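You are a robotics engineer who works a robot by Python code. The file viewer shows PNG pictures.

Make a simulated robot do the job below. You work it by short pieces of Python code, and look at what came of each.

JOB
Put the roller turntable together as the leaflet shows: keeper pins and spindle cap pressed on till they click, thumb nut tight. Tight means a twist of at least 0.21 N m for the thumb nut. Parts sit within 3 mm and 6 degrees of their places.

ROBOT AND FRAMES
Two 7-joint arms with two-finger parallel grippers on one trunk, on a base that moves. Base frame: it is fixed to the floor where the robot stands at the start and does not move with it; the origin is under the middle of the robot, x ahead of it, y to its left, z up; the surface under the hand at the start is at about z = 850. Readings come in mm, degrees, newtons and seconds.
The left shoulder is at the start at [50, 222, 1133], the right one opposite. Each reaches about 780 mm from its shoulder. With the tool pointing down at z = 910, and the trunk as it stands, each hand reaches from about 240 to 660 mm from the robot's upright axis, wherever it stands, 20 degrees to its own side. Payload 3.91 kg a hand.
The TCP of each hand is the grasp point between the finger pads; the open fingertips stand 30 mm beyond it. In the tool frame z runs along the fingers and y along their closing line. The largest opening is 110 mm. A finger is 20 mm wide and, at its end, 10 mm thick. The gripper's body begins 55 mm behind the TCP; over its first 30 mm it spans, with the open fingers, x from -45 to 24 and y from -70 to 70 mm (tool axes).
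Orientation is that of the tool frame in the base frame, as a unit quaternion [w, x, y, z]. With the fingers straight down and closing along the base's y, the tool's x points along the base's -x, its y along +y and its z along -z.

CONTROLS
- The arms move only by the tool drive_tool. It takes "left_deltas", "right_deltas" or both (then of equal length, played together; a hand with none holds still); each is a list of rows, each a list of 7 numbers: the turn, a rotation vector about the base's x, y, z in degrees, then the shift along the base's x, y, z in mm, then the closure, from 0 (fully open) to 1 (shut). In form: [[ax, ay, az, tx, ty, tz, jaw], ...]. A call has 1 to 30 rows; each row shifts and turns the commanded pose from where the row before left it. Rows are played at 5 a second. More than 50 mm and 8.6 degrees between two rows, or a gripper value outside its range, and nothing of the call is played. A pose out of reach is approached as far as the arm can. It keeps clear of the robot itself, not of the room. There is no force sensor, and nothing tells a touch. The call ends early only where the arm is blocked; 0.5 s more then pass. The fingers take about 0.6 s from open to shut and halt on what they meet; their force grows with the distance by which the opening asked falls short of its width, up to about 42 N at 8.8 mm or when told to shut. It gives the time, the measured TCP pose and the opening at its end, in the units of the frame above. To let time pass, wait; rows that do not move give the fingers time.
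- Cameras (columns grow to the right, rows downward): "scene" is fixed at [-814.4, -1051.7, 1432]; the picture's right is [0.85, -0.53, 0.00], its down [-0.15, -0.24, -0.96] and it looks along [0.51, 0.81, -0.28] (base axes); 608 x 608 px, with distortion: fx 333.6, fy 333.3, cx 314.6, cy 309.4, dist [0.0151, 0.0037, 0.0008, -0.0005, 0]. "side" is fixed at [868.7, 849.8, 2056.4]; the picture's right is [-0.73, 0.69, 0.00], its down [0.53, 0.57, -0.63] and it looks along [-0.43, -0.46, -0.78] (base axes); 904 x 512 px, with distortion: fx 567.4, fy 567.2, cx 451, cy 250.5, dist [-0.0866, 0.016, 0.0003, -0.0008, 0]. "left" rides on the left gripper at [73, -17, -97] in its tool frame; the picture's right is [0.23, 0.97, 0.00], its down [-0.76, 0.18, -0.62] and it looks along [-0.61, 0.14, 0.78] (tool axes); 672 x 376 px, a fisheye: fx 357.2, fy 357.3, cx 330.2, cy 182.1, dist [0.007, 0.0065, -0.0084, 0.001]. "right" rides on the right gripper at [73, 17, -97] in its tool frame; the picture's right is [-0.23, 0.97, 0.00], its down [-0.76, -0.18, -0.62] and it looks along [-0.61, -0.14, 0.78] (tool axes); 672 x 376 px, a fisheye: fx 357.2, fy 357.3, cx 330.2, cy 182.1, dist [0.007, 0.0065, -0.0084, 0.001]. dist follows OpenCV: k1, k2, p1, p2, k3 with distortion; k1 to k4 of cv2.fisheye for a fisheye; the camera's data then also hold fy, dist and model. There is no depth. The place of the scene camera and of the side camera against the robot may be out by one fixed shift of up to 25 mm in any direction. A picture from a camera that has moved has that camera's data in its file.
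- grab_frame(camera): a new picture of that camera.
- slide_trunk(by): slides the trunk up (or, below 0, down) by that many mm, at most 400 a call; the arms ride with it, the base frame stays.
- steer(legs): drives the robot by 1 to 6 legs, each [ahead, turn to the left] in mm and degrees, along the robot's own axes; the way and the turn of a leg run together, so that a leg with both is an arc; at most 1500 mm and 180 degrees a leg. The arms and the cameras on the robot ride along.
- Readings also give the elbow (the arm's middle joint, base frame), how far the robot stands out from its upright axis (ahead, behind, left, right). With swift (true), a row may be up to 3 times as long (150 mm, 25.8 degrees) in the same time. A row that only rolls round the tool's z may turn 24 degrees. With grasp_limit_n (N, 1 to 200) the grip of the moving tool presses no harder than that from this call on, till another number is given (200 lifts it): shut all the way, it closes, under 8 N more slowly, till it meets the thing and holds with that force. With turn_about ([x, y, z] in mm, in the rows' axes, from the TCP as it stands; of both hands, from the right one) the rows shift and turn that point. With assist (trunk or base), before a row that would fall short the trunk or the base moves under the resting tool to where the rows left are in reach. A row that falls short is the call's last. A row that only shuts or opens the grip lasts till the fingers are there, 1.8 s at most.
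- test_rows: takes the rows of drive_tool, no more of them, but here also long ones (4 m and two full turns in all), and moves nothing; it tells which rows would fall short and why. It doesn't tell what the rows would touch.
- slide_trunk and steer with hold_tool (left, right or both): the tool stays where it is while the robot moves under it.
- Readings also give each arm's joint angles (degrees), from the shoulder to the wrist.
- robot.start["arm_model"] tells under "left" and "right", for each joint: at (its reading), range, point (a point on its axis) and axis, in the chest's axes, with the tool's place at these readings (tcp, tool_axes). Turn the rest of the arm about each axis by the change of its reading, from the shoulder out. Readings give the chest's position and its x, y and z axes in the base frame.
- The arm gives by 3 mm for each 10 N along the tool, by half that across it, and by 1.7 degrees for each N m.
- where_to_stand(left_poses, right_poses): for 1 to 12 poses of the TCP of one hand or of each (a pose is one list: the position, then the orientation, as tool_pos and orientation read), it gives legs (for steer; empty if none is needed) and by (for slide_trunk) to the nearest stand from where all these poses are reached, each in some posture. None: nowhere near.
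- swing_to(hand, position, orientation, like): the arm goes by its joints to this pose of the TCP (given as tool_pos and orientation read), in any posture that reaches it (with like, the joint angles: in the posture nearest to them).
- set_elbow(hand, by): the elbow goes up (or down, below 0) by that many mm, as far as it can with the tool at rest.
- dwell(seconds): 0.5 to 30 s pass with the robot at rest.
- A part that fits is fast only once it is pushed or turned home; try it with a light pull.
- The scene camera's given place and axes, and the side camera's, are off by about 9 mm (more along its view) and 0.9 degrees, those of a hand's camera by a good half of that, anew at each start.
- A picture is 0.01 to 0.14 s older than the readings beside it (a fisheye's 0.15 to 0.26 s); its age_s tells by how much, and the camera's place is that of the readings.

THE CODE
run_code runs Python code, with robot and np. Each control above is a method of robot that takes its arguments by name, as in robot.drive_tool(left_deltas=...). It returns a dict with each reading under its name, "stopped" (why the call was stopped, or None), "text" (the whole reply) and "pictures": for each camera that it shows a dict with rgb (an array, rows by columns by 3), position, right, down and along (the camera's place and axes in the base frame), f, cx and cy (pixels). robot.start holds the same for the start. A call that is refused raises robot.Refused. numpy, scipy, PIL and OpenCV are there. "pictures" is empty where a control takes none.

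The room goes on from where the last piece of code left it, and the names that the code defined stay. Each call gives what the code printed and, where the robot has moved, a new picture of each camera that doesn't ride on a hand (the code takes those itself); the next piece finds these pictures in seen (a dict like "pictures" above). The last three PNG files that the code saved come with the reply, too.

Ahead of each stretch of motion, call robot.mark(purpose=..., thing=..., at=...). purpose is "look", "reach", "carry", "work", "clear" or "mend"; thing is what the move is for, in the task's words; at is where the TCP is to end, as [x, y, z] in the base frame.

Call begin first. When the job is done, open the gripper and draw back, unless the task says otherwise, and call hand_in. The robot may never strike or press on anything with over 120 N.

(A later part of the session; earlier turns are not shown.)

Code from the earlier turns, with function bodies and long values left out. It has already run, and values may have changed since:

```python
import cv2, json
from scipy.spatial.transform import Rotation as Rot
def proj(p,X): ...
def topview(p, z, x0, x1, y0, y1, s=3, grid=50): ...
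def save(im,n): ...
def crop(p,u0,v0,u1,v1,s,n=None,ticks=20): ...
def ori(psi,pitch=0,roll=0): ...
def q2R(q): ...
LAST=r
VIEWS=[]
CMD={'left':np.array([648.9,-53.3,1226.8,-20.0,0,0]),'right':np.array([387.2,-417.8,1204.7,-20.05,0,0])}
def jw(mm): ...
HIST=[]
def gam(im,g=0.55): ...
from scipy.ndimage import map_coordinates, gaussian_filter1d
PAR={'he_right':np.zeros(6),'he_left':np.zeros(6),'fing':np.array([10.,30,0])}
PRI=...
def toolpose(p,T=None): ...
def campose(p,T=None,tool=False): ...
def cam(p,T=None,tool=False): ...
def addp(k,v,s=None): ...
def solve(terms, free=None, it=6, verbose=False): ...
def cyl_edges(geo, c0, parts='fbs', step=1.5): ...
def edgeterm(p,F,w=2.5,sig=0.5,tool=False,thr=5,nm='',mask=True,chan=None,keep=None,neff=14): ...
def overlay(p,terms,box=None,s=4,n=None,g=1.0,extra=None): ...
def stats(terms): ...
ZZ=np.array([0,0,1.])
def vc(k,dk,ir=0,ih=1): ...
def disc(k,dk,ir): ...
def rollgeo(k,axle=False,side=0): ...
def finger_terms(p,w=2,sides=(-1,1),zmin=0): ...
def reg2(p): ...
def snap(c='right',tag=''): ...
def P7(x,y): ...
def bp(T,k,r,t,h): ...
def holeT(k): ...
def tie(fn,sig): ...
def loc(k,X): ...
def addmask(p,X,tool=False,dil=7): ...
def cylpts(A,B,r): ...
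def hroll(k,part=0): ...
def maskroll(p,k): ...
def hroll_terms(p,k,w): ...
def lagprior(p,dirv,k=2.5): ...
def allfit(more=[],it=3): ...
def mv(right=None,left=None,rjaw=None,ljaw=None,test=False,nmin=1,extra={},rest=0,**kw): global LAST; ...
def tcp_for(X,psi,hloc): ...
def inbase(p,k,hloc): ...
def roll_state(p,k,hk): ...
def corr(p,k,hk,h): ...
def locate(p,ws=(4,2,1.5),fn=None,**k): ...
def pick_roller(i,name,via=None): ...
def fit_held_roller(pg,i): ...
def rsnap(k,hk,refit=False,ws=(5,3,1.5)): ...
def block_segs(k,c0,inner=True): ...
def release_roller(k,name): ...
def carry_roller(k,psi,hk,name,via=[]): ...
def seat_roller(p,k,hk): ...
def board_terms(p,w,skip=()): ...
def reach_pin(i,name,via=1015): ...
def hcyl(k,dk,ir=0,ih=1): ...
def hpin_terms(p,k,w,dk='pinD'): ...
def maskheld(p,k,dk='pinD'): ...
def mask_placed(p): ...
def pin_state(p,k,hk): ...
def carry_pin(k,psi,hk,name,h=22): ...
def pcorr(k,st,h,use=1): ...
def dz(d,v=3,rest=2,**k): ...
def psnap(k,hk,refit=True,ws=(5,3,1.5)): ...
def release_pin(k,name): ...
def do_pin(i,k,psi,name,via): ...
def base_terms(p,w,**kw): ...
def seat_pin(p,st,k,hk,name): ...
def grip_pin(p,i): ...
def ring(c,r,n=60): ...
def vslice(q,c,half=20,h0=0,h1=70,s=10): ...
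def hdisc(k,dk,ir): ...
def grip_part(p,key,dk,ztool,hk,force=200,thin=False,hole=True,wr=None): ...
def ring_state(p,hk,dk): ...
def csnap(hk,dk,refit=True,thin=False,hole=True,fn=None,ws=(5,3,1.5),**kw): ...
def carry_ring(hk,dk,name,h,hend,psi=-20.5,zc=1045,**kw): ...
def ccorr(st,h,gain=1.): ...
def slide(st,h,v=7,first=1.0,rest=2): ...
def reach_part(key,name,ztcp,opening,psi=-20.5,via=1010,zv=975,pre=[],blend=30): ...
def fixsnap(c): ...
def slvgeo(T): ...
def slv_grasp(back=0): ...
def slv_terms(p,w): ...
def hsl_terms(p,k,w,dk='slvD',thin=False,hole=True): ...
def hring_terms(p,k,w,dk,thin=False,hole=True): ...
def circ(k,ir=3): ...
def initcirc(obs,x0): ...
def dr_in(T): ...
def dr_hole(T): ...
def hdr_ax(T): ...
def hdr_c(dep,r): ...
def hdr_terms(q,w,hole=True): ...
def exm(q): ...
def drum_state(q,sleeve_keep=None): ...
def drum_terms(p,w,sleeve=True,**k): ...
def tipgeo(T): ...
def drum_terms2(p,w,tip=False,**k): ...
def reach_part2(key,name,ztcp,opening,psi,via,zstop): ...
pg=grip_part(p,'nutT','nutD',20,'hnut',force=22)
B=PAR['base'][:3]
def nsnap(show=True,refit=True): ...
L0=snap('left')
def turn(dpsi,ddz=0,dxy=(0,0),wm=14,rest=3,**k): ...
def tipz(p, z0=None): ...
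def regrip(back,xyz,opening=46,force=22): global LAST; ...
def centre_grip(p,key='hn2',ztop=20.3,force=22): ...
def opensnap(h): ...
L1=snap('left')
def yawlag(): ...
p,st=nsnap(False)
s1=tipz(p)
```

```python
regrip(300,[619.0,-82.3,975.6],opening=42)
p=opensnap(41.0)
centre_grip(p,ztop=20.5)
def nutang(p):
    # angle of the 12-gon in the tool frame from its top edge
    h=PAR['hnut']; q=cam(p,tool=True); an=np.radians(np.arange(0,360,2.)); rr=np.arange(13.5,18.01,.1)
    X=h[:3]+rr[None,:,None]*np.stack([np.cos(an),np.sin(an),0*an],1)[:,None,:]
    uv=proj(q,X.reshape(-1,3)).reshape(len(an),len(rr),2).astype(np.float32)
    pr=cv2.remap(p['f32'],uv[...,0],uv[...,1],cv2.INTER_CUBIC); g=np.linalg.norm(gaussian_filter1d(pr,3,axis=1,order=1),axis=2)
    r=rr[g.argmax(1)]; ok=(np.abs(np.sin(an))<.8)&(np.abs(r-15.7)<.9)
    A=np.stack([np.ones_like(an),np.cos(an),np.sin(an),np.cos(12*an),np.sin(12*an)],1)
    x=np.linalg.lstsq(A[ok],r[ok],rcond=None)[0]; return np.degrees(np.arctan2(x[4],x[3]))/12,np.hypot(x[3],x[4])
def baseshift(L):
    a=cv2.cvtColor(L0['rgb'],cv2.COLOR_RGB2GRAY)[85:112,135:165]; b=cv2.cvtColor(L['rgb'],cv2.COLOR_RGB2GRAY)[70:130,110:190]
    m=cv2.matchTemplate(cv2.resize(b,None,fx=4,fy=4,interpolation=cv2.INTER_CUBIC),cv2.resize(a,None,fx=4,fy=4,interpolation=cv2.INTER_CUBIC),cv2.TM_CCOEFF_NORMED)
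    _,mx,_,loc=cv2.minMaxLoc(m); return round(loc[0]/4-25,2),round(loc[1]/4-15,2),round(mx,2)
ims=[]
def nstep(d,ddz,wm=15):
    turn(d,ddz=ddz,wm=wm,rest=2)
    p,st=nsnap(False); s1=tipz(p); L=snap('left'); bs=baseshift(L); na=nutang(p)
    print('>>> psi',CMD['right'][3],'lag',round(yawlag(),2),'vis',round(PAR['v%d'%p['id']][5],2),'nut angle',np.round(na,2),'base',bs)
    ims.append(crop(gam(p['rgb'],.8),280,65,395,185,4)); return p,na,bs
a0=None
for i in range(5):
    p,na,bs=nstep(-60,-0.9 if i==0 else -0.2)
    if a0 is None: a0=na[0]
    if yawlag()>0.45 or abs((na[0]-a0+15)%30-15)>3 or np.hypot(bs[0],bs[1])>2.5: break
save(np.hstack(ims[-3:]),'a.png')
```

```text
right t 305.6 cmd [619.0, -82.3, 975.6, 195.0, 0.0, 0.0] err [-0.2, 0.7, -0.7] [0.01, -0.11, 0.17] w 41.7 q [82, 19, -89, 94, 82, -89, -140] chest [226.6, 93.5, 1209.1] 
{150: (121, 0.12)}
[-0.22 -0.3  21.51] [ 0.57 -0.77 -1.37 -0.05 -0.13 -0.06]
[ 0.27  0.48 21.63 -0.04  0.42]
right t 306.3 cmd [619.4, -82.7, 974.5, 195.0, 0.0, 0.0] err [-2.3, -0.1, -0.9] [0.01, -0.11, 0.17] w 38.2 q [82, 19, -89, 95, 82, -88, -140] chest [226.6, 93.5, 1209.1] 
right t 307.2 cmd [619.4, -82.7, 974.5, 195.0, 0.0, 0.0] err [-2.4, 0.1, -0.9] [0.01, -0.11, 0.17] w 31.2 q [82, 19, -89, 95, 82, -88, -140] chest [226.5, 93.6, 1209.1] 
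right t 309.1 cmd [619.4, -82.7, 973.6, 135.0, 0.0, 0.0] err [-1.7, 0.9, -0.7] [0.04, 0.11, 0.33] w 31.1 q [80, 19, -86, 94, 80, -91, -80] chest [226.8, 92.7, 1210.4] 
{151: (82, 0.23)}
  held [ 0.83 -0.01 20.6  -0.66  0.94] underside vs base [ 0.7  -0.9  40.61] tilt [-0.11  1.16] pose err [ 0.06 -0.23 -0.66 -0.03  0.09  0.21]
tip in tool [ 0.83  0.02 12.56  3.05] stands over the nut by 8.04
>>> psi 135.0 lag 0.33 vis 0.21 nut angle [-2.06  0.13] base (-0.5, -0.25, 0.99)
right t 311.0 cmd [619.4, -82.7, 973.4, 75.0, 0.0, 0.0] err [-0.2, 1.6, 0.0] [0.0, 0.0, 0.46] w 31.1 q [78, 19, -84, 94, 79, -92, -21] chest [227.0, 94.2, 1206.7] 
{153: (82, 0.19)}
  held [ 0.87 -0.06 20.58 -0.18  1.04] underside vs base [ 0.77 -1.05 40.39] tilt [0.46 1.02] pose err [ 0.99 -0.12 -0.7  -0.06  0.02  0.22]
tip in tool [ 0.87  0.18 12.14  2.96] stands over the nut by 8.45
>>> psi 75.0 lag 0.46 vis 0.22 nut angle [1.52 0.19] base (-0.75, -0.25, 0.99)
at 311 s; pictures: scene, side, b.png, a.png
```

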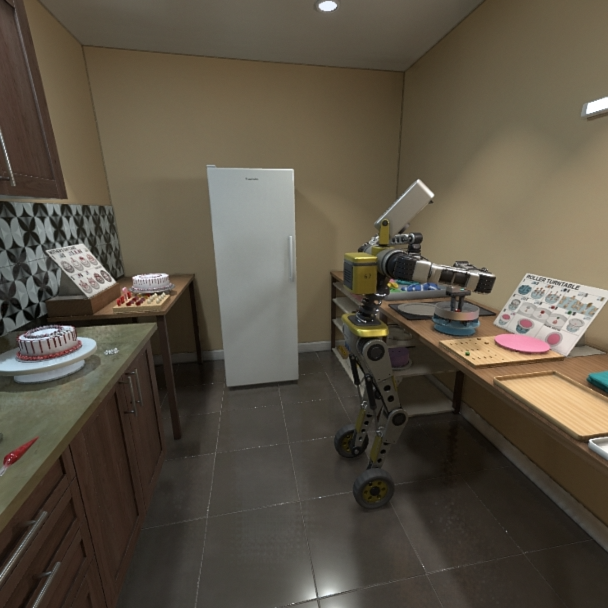

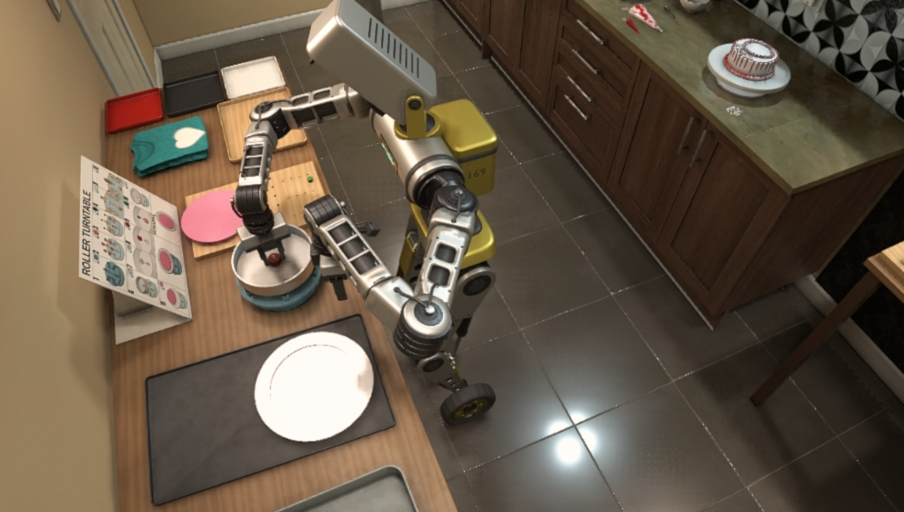

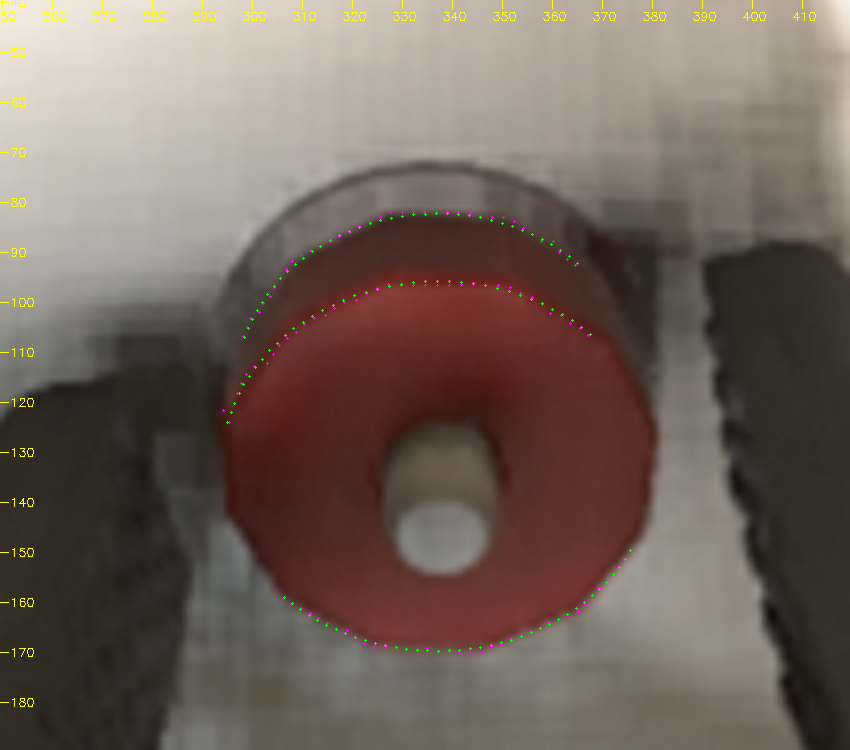

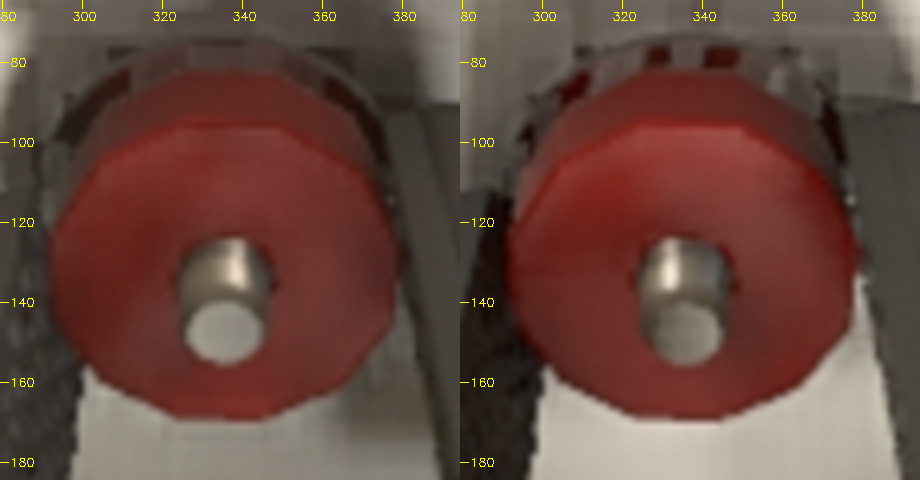

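```python
ref=p
def nutdiff(p,ref):
    # rotation of the nut's outline against a reference picture
    def prof(p):
        h=p['hn']; q=cam(p,tool=True); an=np.radians(np.arange(0,360,1.)); rr=np.arange(14.2,17.3,.1)
        X=h[:3]+rr[None,:,None]*np.stack([np.cos(an),np.sin(an),0*an],1)[:,None,:]
        uv=proj(q,X.reshape(-1,3)).reshape(len(an),len(rr),2).astype(np.float32)
        pr=cv2.remap(p['f32'],uv[...,0],uv[...,1],cv2.INTER_CUBIC); g=np.linalg.norm(gaussian_filter1d(pr,3,axis=1,order=1),axis=2)
        w=g**4; r=(w*rr).sum(1)/w.sum(1); r=r-gaussian_filter1d(r,20,mode='wrap'); ok=np.abs(np.sin(an))<.85
        z=(r*np.exp(12j*an))[ok].mean(); return np.degrees(np.angle(z))/12,2*abs(z)
    return prof(p)
p['hn']=PAR['hnut'].copy(); print(nutdiff(p,p))
for i in range(4):
    p,na,bs=nstep(-45,-0.2,wm=12); p['hn']=PAR['hnut'].copy(); nd=nutdiff(p,ref); print('   outline',np.round(nd,2))
    if yawlag()>0.7 or np.hypot(bs[0],bs[1])>2.5 or abs((nd[0]-nutdiff(ref,ref)[0]+15)%30-15)>4: break
save(np.hstack(ims[-3:]),'a.png')
```

```text
(np.float64(1.1482316513363677), np.float64(0.15318296838055367))
right t 312.9 cmd [619.4, -82.7, 973.2, 30.0, 0.0, 0.0] err [-0.5, 1.5, 0.5] [-0.05, -0.25, 0.13] w 31.1 q [76, 19, -81, 94, 77, -94, 23] chest [226.2, 92.7, 1207.8] 
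{155: (101, 0.15)}
  held [ 0.96 -0.03 20.63 -0.26  0.01] underside vs base [ 0.67 -1.02 40.17] tilt [-0.07 -0.21] pose err [ 1.34 -0.72 -0.66 -0.01 -0.22  0.1 ]
tip in tool [ 0.96  0.06 11.64  3.05] stands over the nut by 8.99
>>> psi 30.0 lag 0.13 vis 0.1 nut angle [-1.1   0.24] base (-0.75, -0.5, 0.99)
   outline [-1.31  0.14]
right t 314.8 cmd [619.4, -82.7, 973.0, -15.0, 0.0, 0.0] err [0.6, 0.7, -0.9] [-0.03, -0.23, -0.06] w 31.1 q [73, 18, -78, 94, 74, -96, 68] chest [226.9, 93.1, 1208.3] 
{157: (124, 0.14)}
  held [ 1.33  0.06 20.08 -0.28  0.05] underside vs base [ 0.18 -0.69 40.5 ] tilt [-0.17 -0.28] pose err [ 1.32 -1.32 -0.68 -0.   -0.15 -0.04]
tip in tool [ 1.33  0.16 10.87  3.02] stands over the nut by 9.21
>>> psi -15.0 lag -0.06 vis -0.04 nut angle [-1.62  0.18] base (-0.75, -0.5, 0.99)
   outline [-1.84  0.12]
right t 316.7 cmd [619.4, -82.7, 972.8, -60.0, 0.0, 0.0] err [0.2, 0.2, -0.9] [-0.06, -0.1, -0.0] w 31.1 q [71, 18, -75, 94, 73, -99, 112] chest [227.3, 92.3, 1206.1] 
{159: (128, 0.2)}
  held [ 0.75 -0.11 20.62 -0.25  0.8 ] underside vs base [ 0.45 -0.56 39.78] tilt [ 0.16 -0.73] pose err [ 0.9  -1.43 -0.66 -0.08 -0.02 -0.03]
tip in tool [ 0.75  0.05 11.67  3.13] stands over the nut by 8.96
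>>> psi -60.0 lag -0.0 vis -0.03 nut angle [-0.31  0.16] base (-0.5, -0.5, 0.99)
   outline [0.53 0.12]
right t 318.6 cmd [619.4, -82.7, 972.6, -105.0, 0.0, 0.0] err [-1.0, -0.5, 0.0] [-0.18, -0.14, -0.11] w 31.1 q [68, 17, -72, 94, 69, -102, 156] chest [227.1, 92.3, 1206.4] 
{161: (78, 0.23)}
  held [ 0.74 -0.03 20.51 -0.17  0.83] underside vs base [ 0.57 -0.6  39.74] tilt [-0.53 -0.62] pose err [ 0.2  -1.56 -0.62 -0.14 -0.14 -0.07]
tip in tool [ 0.74  0.14 11.49  3.02] stands over the nut by 9.02
>>> psi -105.0 lag -0.11 vis -0.07 nut angle [-0.41  0.17] base (-0.5, -0.25, 0.99)
   outline [-0.21  0.17]
at 319 s; pictures: scene, side, a.png
```

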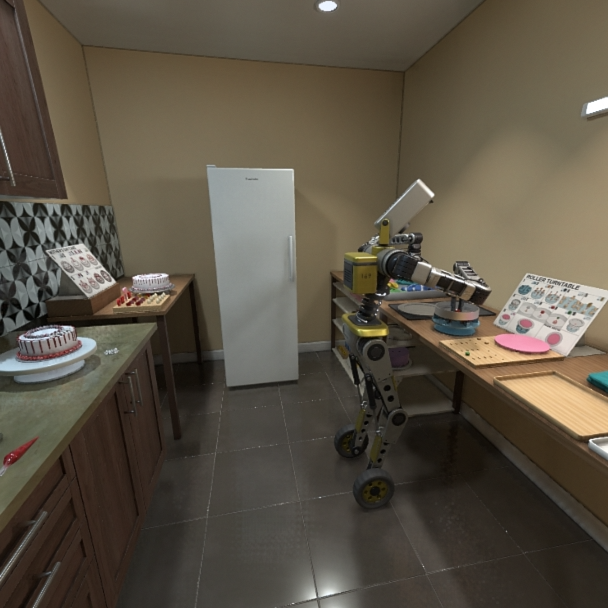

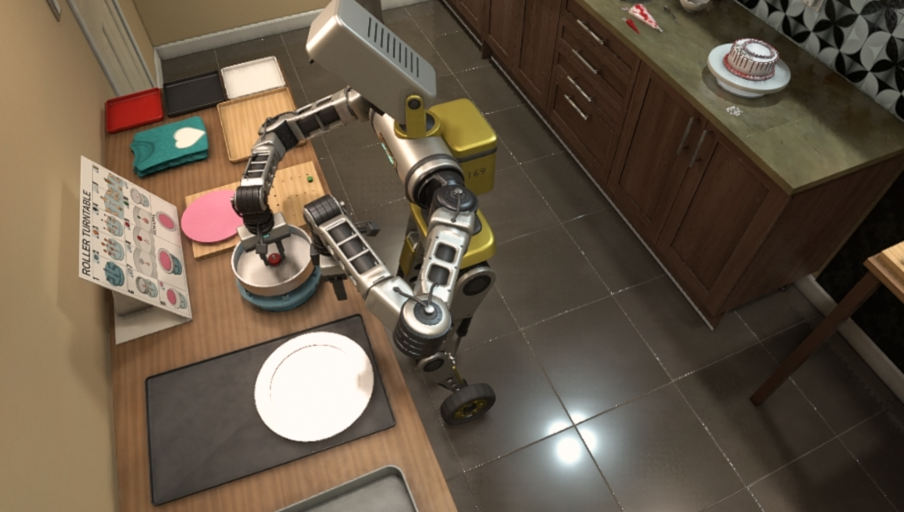

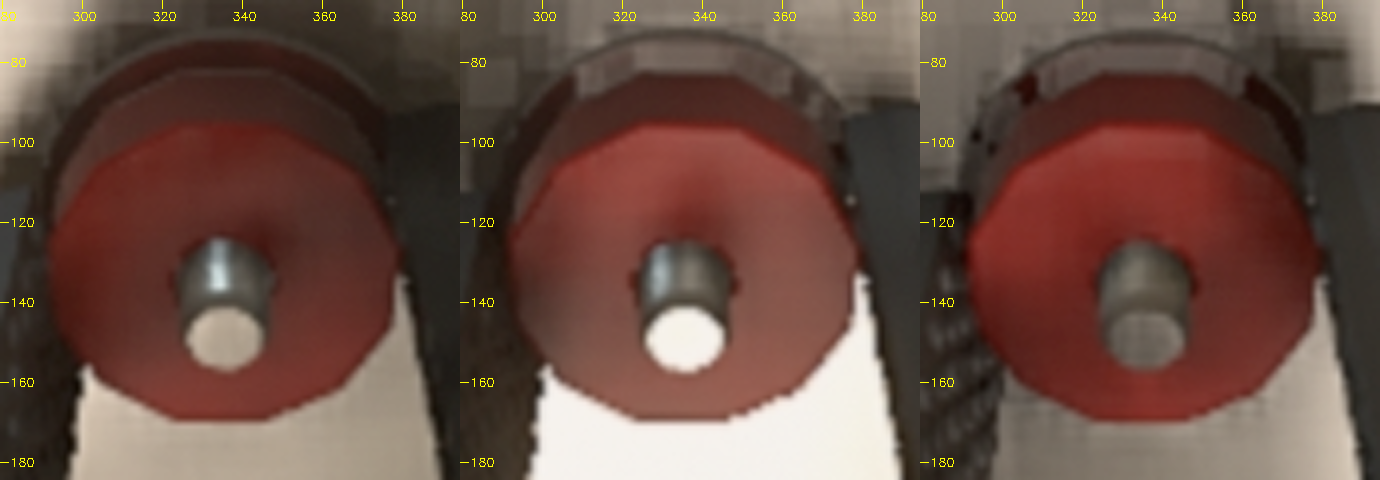

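```python
regrip(300,[619.2,-82.5,973.8],opening=42)
p=opensnap(39.9)
centre_grip(p,ztop=20.5)
ims=[]
for i in range(6):
    p,na,bs=nstep(-50,-0.7 if i==0 else -0.15,wm=12); p['hn']=PAR['hnut'].copy(); nd=nutdiff(p,ref); print('   outline',np.round(nd,2))
    if yawlag()>0.7 or np.hypot(bs[0],bs[1])>2.5 or abs((nd[0]+15)%30-15)>4.5: break
save(np.hstack(ims[-3:]),'a.png')
```

```text
right t 322.6 cmd [619.2, -82.5, 973.8, 195.0, 0.0, 0.0] err [-0.5, 0.7, -0.2] [-0.1, -0.13, 0.29] w 42.0 q [82, 19, -89, 94, 82, -89, -139] chest [227.2, 92.6, 1206.3] 
{163: (120, 0.11)}
[-0.2  -0.1  21.77] [ 0.3  -0.4  -0.41 -0.01 -0.13 -0.21]
[ 0.29  0.66 21.95 -0.15  0.38]
right t 323.3 cmd [619.7, -83.1, 972.3, 195.0, 0.0, 0.0] err [-0.4, -0.3, -0.0] [-0.1, -0.13, 0.29] w 38.0 q [82, 19, -89, 94, 82, -88, -140] chest [227.2, 92.6, 1206.3] 
right t 324.2 cmd [619.7, -83.1, 972.3, 195.0, 0.0, 0.0] err [-0.4, -0.1, -0.0] [-0.1, -0.13, 0.29] w 31.0 q [82, 19, -89, 94, 82, -88, -140] chest [227.2, 92.6, 1206.3] 
right t 326.1 cmd [619.7, -83.1, 971.6, 145.0, 0.0, 0.0] err [-0.4, -0.3, 0.5] [-0.03, -0.11, 0.2] w 31.0 q [80, 19, -87, 94, 81, -90, -90] chest [227.5, 93.0, 1209.4] 
{164: (80, 0.2)}
  held [ 0.2   0.06 20.12 -0.63  0.61] underside vs base [ 1.23 -1.35 40.34] tilt [-0.23  0.99] pose err [ 0.71 -0.73  0.52 -0.12 -0.09  0.07]
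tip in tool [ 0.2   0.17 10.83  3.03] stands over the nut by 9.3
>>> psi 145.0 lag 0.2 vis 0.07 nut angle [-0.49  0.17] base (-0.75, -0.25, 0.99)
   outline [0.26 0.17]
right t 328.0 cmd [619.7, -83.1, 971.5, 95.0, 0.0, 0.0] err [-0.4, -0.4, 0.5] [-0.01, 0.16, -0.13] w 31.0 q [78, 19, -84, 94, 79, -92, -40] chest [225.7, 92.4, 1209.8] 
{166: (78, 0.2)}
  held [-0.09 -0.   20.3  -0.35  1.59] underside vs base [ 0.75 -1.58 39.96] tilt [0.26 1.7 ] pose err [ 0.51 -1.08  0.47 -0.09  0.05 -0.13]
tip in tool [-0.09  0.14 11.06  3.06] stands over the nut by 9.24
>>> psi 95.0 lag -0.13 vis -0.13 nut angle [2.48 0.18] base (-0.5, -0.25, 0.99)
   outline [1.98 0.13]
right t 329.9 cmd [619.7, -83.1, 971.3, 45.0, 0.0, 0.0] err [-0.6, -0.4, 0.5] [0.0, 0.0, 0.03] w 31.0 q [77, 19, -82, 94, 78, -94, 9] chest [226.7, 93.2, 1207.9] 
{168: (78, 0.22)}
  held [-0.35  0.11 20.81  0.33  0.65] underside vs base [ 0.56 -1.04 39.3 ] tilt [0.27 0.69] pose err [ 0.15 -1.01  0.47 -0.    0.05  0.  ]
tip in tool [-0.35  0.06 11.16  3.02] stands over the nut by 9.65
>>> psi 45.0 lag 0.03 vis 0.0 nut angle [1.1  0.15] base (-0.75, -0.25, 0.99)
   outline [1.52 0.16]
right t 331.8 cmd [619.7, -83.1, 971.2, -5.0, 0.0, 0.0] err [-1.4, 1.2, 1.1] [-0.0, -0.11, 0.19] w 31.0 q [74, 18, -79, 94, 75, -96, 58] chest [226.2, 93.6, 1208.9] 
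{170: (127, 0.14)}
  held [ 0.2   0.01 20.33 -0.29 -0.13] underside vs base [-0.03 -0.86 39.57] tilt [-0.23 -0.32] pose err [-0.23 -0.77  0.41  0.04 -0.08  0.25]
tip in tool [ 0.2   0.17 10.17  3.  ] stands over the nut by 10.16
>>> psi -5.0 lag 0.19 vis 0.25 nut angle [0.43 0.22] base (-0.5, -0.25, 0.99)
   outline [0.16 0.16]
right t 333.7 cmd [619.7, -83.1, 971.0, -55.0, 0.0, 0.0] err [-0.5, -0.5, 1.1] [-0.05, -0.1, 0.74] w 30.6 q [72, 18, -76, 94, 73, -98, 107] chest [227.5, 93.5, 1209.3] 
{172: (119, 0.2)}
  held [ 0.84 -0.06 20.94 -0.55  0.72] underside vs base [ 0.55 -0.55 39.01] tilt [-0.06 -0.78] pose err [ 0.75 -1.11  0.62 -0.12 -0.03  0.83]
tip in tool [ 0.84  0.03 11.16  3.08] stands over the nut by 9.78
>>> psi -55.0 lag 0.74 vis 0.83 nut angle [9.79 0.21] base (-0.5, -0.25, 0.99)
   outline [9.2  0.23]
at 334 s; pictures: scene, side, b.png, a.png
```

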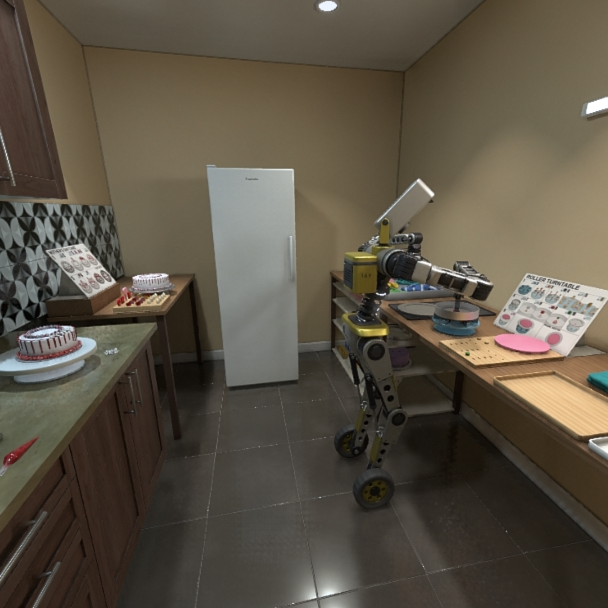

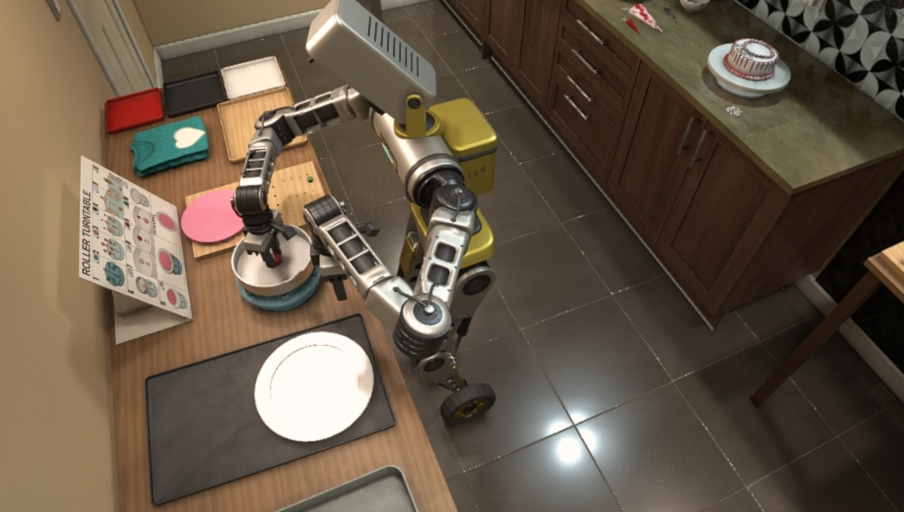

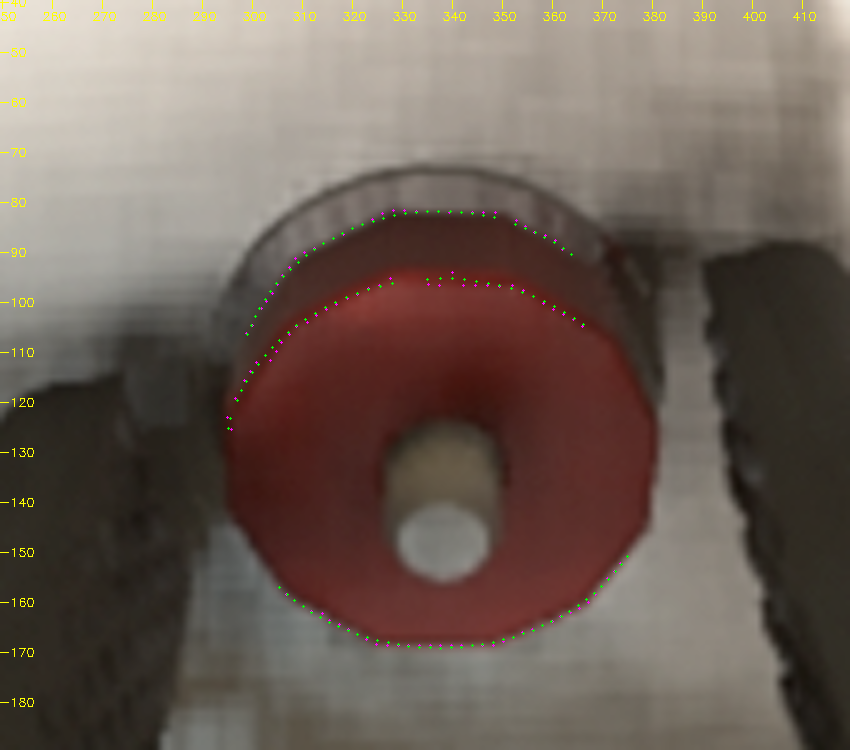

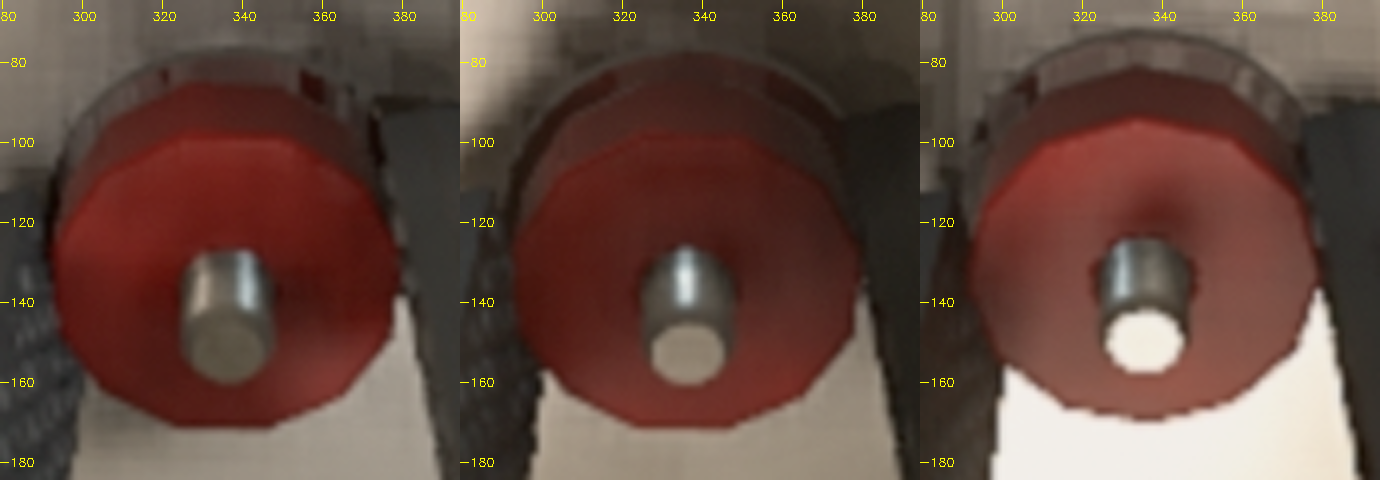

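```python
pt=p; y0=yawlag()
c=CMD['right']; robot.mark(purpose='clear',thing='thumb nut',at=[c[0],c[1],c[2]])
mv(rjaw=jw(42),nmin=3)
p=opensnap(39.2); print('lag before',y0,'after',yawlag(),'vision',PAR['v%d'%pt['id']][5],PAR['v%d'%p['id']][5])
PAR['hnut'][:]=PAR['hn2']; p['hn']=PAR['hn2'].copy(); print(nutdiff(p,p),nutdiff(pt,pt)); tipz(p)
# relative rotation of the two pictures from far features
g0=cv2.cvtColor(pt['rgb'],cv2.COLOR_RGB2GRAY); g1=cv2.cvtColor(p['rgb'],cv2.COLOR_RGB2GRAY)
save(np.vstack([pt['rgb'],p['rgb']]),'a.png')
```

```text
right t 334.7 cmd [619.7, -83.1, 971.0, -55.0, 0.0, 0.0] err [-0.5, -0.5, 1.0] [0.05, -0.15, 0.13] w 41.6 q [72, 18, -76, 94, 73, -98, 107] chest [227.5, 93.5, 1209.3] 
{174: (127, 0.2)}
[ 1.8  -0.11 20.78] [ 0.8  -1.16  0.65 -0.1  -0.02  0.12]
[ 0.85 -0.06 21.1  -0.16  0.42]
lag before 0.7424676337710358 after 0.12836289868272394 vision 0.8258074510977246 0.11788194285272219
(np.float64(9.614468398281465), np.float64(0.23299332966210387)) (np.float64(9.203603462955614), np.float64(0.23053717269728086))
tip in tool [ 0.85  0.03 11.22  3.11] stands over the nut by 9.88
at 335 s; pictures: scene, side, b.png, a.png
```

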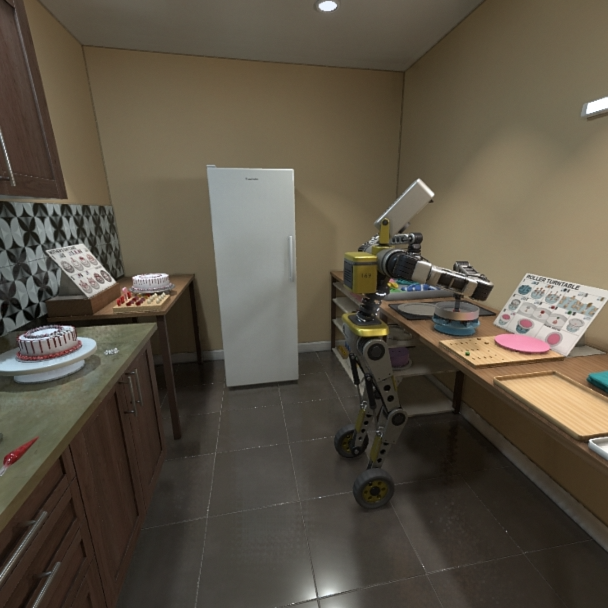

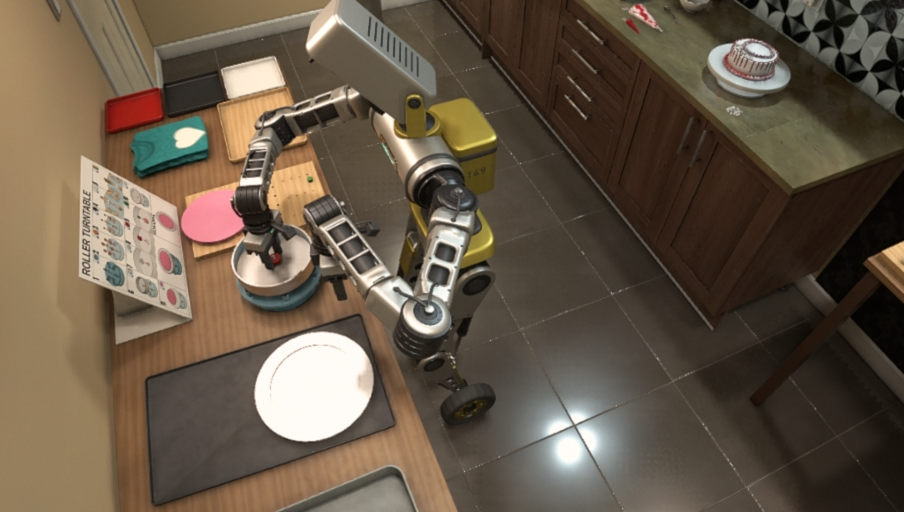

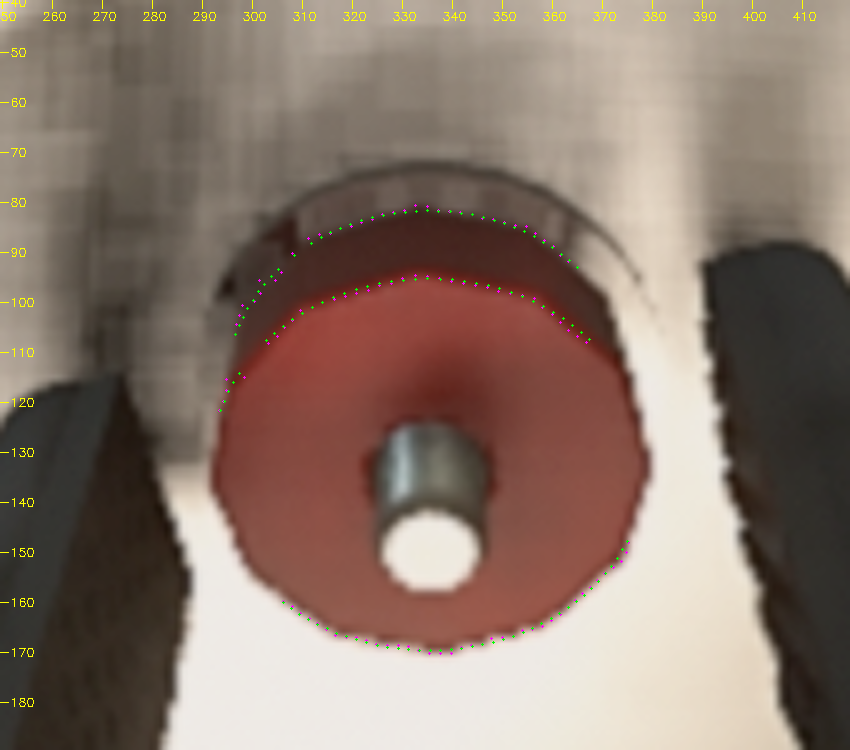

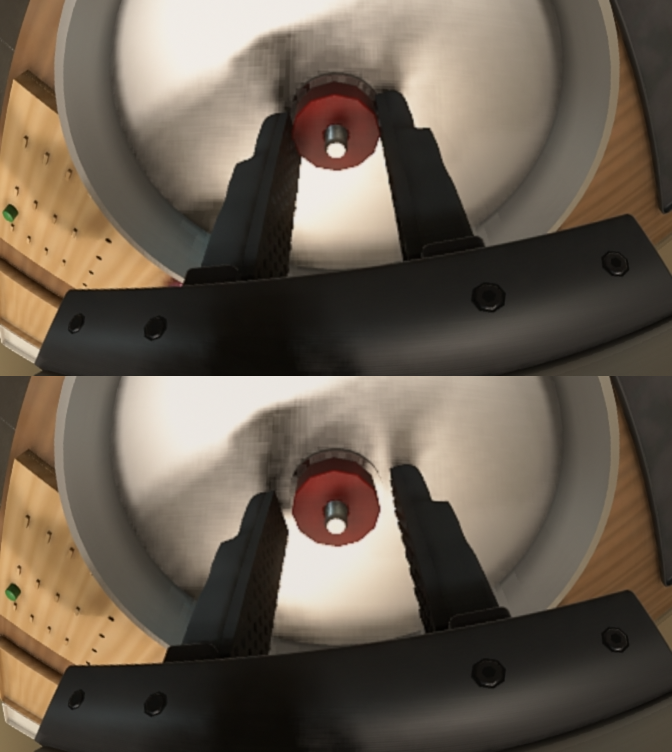

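```python
t,R=toolpose(p); NT=t+R@PAR['hn2'][:3]; print('nut top',NT-B)
c=PAR['capT']; print(c)
print([(k,np.round(PAR[k][:3]-c[:3],0).tolist()) for k in PAR if len(PAR[k])>=3 and not k.startswith('v') and np.linalg.norm(PAR[k][:2]-c[:2])<75])
cands=[]
for q in VIEWS if isinstance(VIEWS,list) else VIEWS.values():
    try:
        if 'id' not in q: continue
        cq=cam(q); uv=proj(cq,c[None,:3])[0]; d=np.linalg.norm(cq['position']-c[:3])
        if 20<uv[0]<650 and 15<uv[1]<230 and (c[:3]-cq['position'])@cq['along']>0: cands.append((round(d),q['id'],uv.round()))
    except Exception as e: pass
print(sorted(cands,key=lambda x:x[0])[:10])
```

```text
nut top [ 0.59 -0.75 50.61]
[ 359.71 -332.65  879.07]
[('capT', [0.0, 0.0, 0.0]), ('rol0', [2.0, -38.0, 4.0]), ('rol1', [49.0, -55.0, 4.0]), ('rol2', [28.0, 33.0, 4.0])]
[(153, 10, array([389., 193.])), (158, 9, array([386., 182.])), (162, 18, array([497., 170.])), (208, 6, array([358., 116.])), (293, 5, array([405.,  30.])), (363, 1, array([435.,  28.])), (1749, 104, array([310., 177.])), (1752, 7, array([310., 177.]))]
at 335 s; pictures: none, as the robot has not moved
```

```python
VV={q['id']:q for q in (VIEWS if isinstance(VIEWS,list) else VIEWS.values()) if 'id' in q}
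save(np.hstack([topview(VV[10],868,300,420,-392,-272,4),topview(VV[18],868,300,420,-392,-272,4)]),'a.png')
cur=CMD['right']
for psi in (-55,-40,-20):
    print(psi,mv(right=[[cur[0],cur[1],1025],[c[0],c[1],1010,psi],[c[0],c[1],901]],test=True,blend=30))
```

```text
17 rows: every row is in reach
-55 every row is in reach
17 rows: every row is in reach
-40 every row is in reach
17 rows: every row is in reach
-20 every row is in reach
at 335 s; pictures: scene, side, a.png
```

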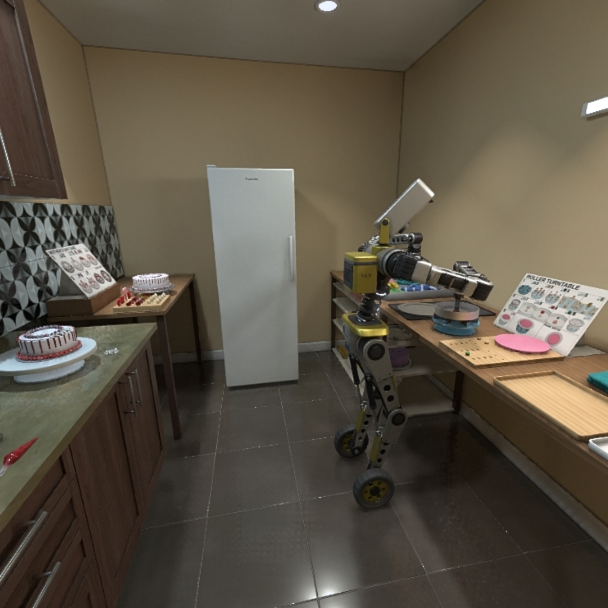

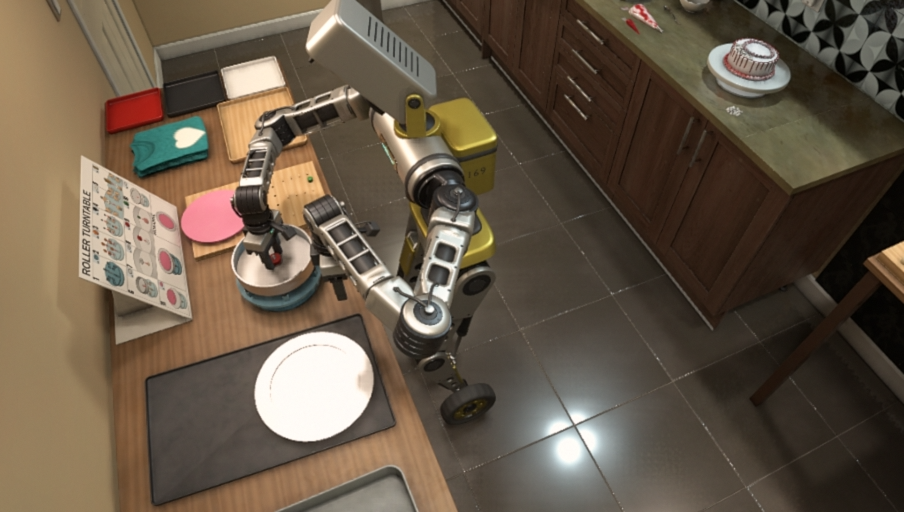

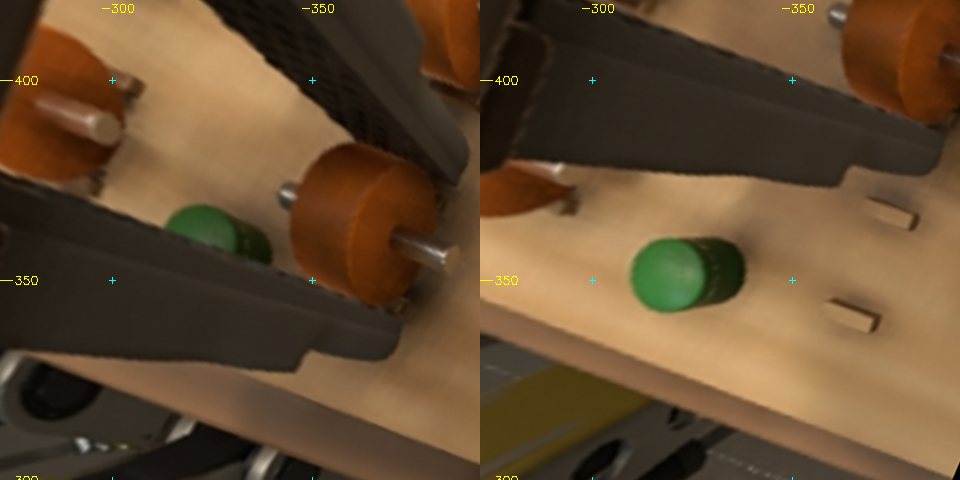

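```python
p=reach_part2('capT','spindle cap',901.5,32,-65,1030,0)
overlay(p,p['E'],(250,60,420,200),6,'a.png'); save(p['rgb'],'b.png')
```

```text
17 rows: every row is in reach
right t 339.6 cmd [360.5, -332.9, 902.7, -65.0, 0.0, 0.0] err [-1.4, -0.2, -0.3] [-0.06, -0.1, 0.16] w 32.6 q [56, 91, -83, 130, 71, -68, 87] chest [227.5, 93.2, 1209.1] 
{175: (45, 0.14)}
capT in tool [ 1.6   0.72 23.88] [-0.82 -1.54  0.25 -0.04 -0.1   0.08]
at 340 s; pictures: scene, side, a.png, b.png
```

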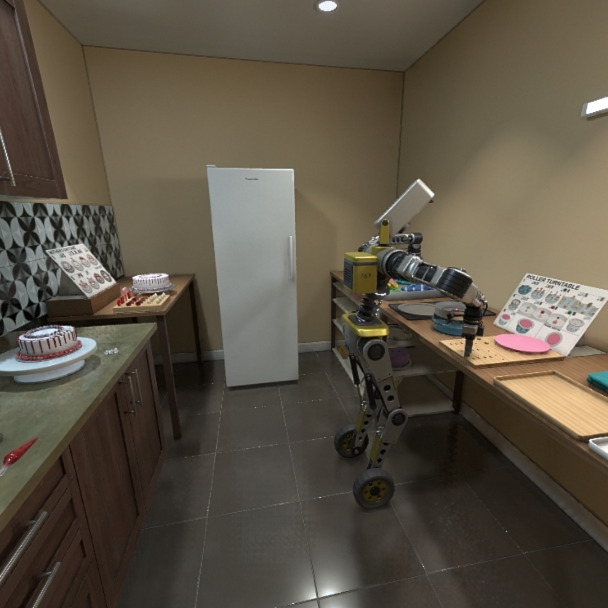

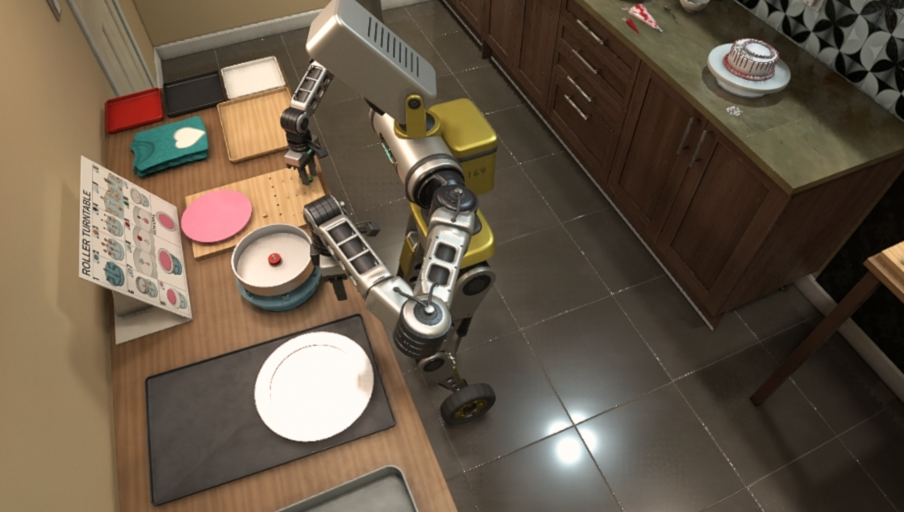

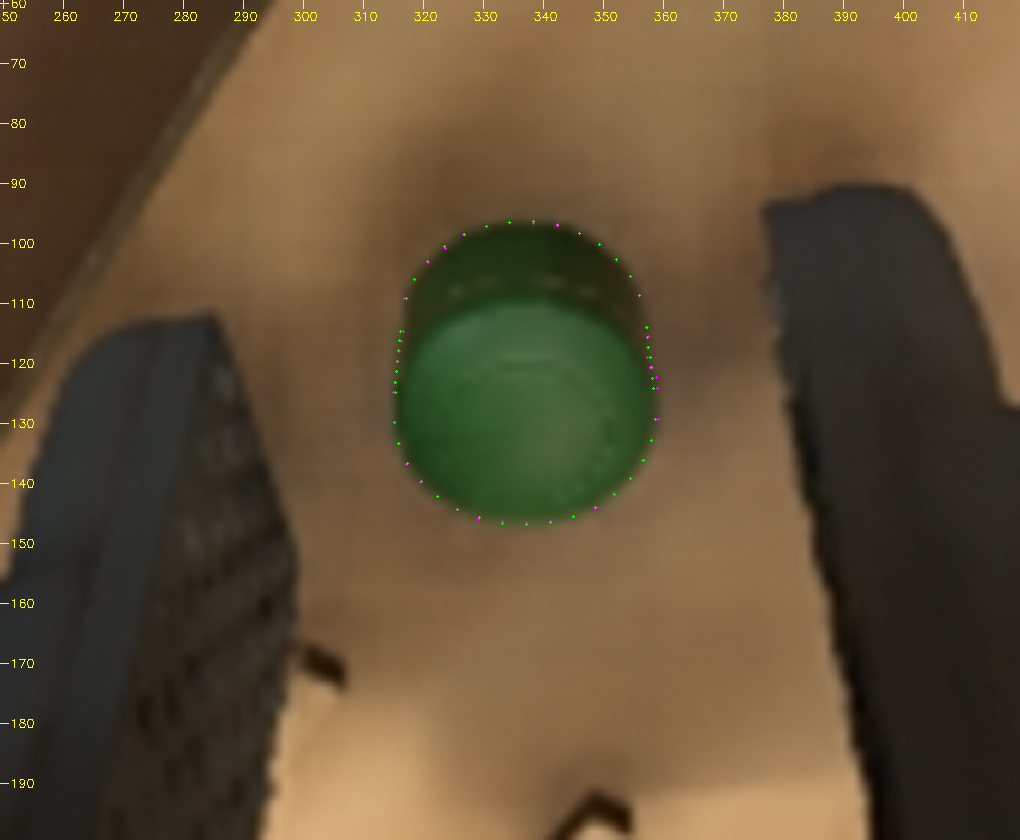

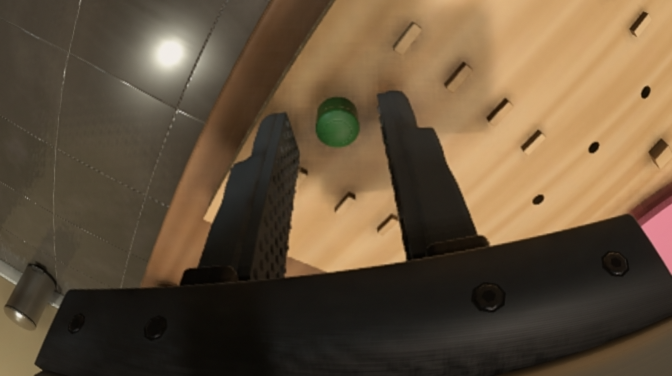

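```python
pg=grip_part(p,'capT','capD',21.3,'hcap',force=40,hole=False)
overlay(pg,pg['H']+pg['E'],(270,70,400,180),6,'b.png')
addp('nutP',list(NT),[.5,.5,.5])
def nut_terms(p,w,**k):
    E=drum_terms2(p,w); c0=campose(p)[0]
    f=edgeterm(p,cyl_edges(lambda T:(T['nutP']-ZZ*11.72,T['nutP'],15.65),c0,'fb',.8),w,nm='nut',neff=40,thr=3)
    if f: E.append(f)
    if k.get('tip'):
        f=edgeterm(p,cyl_edges(lambda T:(T['nutP']+ZZ*9.89,T['nutP']+ZZ*9.9,3.04),c0,'f',.4),w,nm='tip',mask=False,thr=4)
        if f: E.append(f)
    return E
p,st=carry_ring('hcap','capD','spindle cap',68,52,psi=-55,zc=1045,fn=nut_terms,hole=False)
overlay(p,p['H']+p['E'],(270,40,400,180),6,'a.png',g=.8)
```

```text
right t 340.3 cmd [360.5, -331.1, 900.1, -65.0, 0.0, 0.0] err [0.0, 0.3, 0.6] [-0.06, -0.1, 0.16] w 32.6 q [55, 91, -84, 130, 71, -68, 87] chest [227.5, 93.2, 1209.1] 
right t 340.9 cmd [360.5, -331.1, 900.1, -65.0, 0.0, 0.0] err [0.2, -0.2, 0.6] [-0.03, -0.25, 0.16] w 15.0 q [55, 91, -84, 130, 71, -68, 87] chest [227.5, 93.2, 1209.1] 
Traceback (most recent call last):
  File "code95", line 1, in <module>
    pg=grip_part(p,'capT','capD',21.3,'hcap',force=40,hole=False)
  File "code49", line 24, in grip_part
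    p['E']=locate(p,(4,2,1.5),board_terms); t,R=toolpose(p); h=R.T@(c-t); print('from board',h)
           ~~~~~~^^^^^^^^^^^^^^^^^^^^^^^^^
  File "code24", line 13, in locate
    E=(fn or base_terms)(p,w,**k); solve(E,free=['v%d'%p['id']],it=3)
                                   ~~~~~^^^^^^^^^^^^^^^^^^^^^^^^^^^^^
  File "code13", line 63, in solve
    if np.abs(dx).max()<0.01: break
       ~~~~~~~~~~~~~~^^
ValueError: zero-size array to reduction operation maximum which has no identity
at 341 s; pictures: scene, side
```

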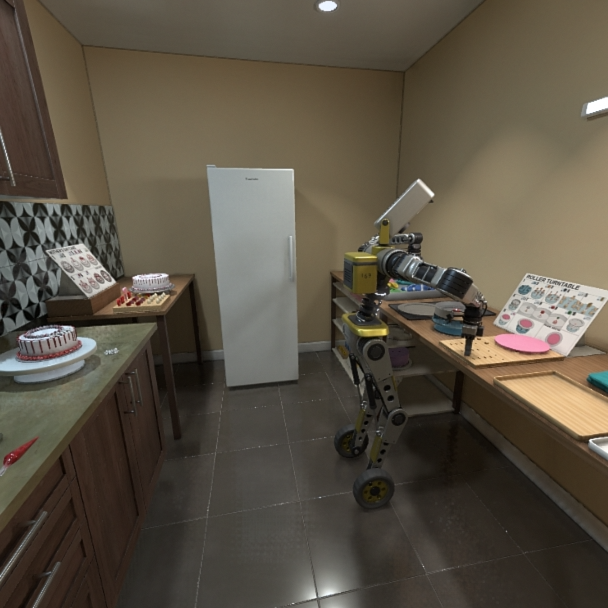

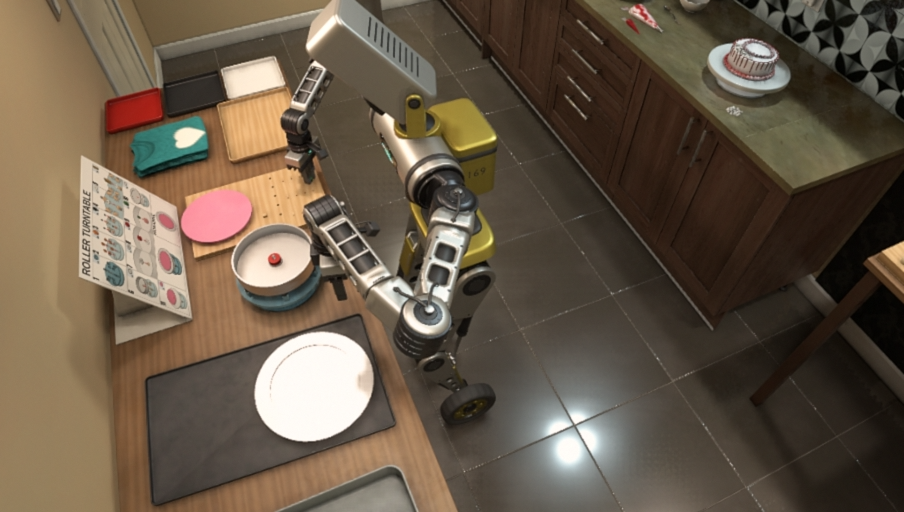

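```python
pg=snap(); addp('hcap',[0,0,21.3,0,0],[.8,.3,.4,1,1])
for w in (3,1.5): pg['H']=hring_terms(pg,'hcap',w,'capD',False,False); solve(pg['H'],free=['hcap'],it=3)
print(PAR['hcap']); overlay(pg,pg['H'],(270,70,400,180),6,'b.png')
addp('nutP',list(NT),[.5,.5,.5])
def nut_terms(p,w,**k):
    E=drum_terms2(p,w); c0=campose(p)[0]
    f=edgeterm(p,cyl_edges(lambda T:(T['nutP']-ZZ*11.72,T['nutP'],15.65),c0,'fb',.8),w,nm='nut',neff=40,thr=3)
    if f: E.append(f)
    if k.get('tip'):
        f=edgeterm(p,cyl_edges(lambda T:(T['nutP']+ZZ*9.89,T['nutP']+ZZ*9.9,3.04),c0,'f',.4),w,nm='tip',mask=False,thr=4)
        if f: E.append(f)
    return E
assert np.abs(PAR['hcap'][:3]-[0,0,21.3]).max()<1.6
p,st=carry_ring('hcap','capD','spindle cap',68,52,psi=-55,zc=1045,fn=nut_terms,hole=False)
overlay(p,p['H']+p['E'],(270,40,400,180),6,'a.png',g=.8)
```

```text
[-0.47  0.04 21.51 -0.49  1.62]
17 rows: every row is in reach
right t 345.6 cmd [619.9, -83.0, 1000.6, -55.0, 0.0, 0.0] err [1.6, -0.6, 0.1] [0.15, 0.05, -0.03] w 15.0 q [78, 19, -80, 94, 80, -96, 109] chest [226.4, 93.0, 1213.1] 
{178: (214, 0.23)}
  held [-0.59 -0.03 21.62 -0.33  2.11] underside vs base [ 2.24 -1.27 68.02] tilt [ 0.97 -1.97] pose err [ 1.52 -1.03 -0.27  0.05  0.04 -0.08]
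at 346 s; pictures: scene, side, b.png, a.png
```

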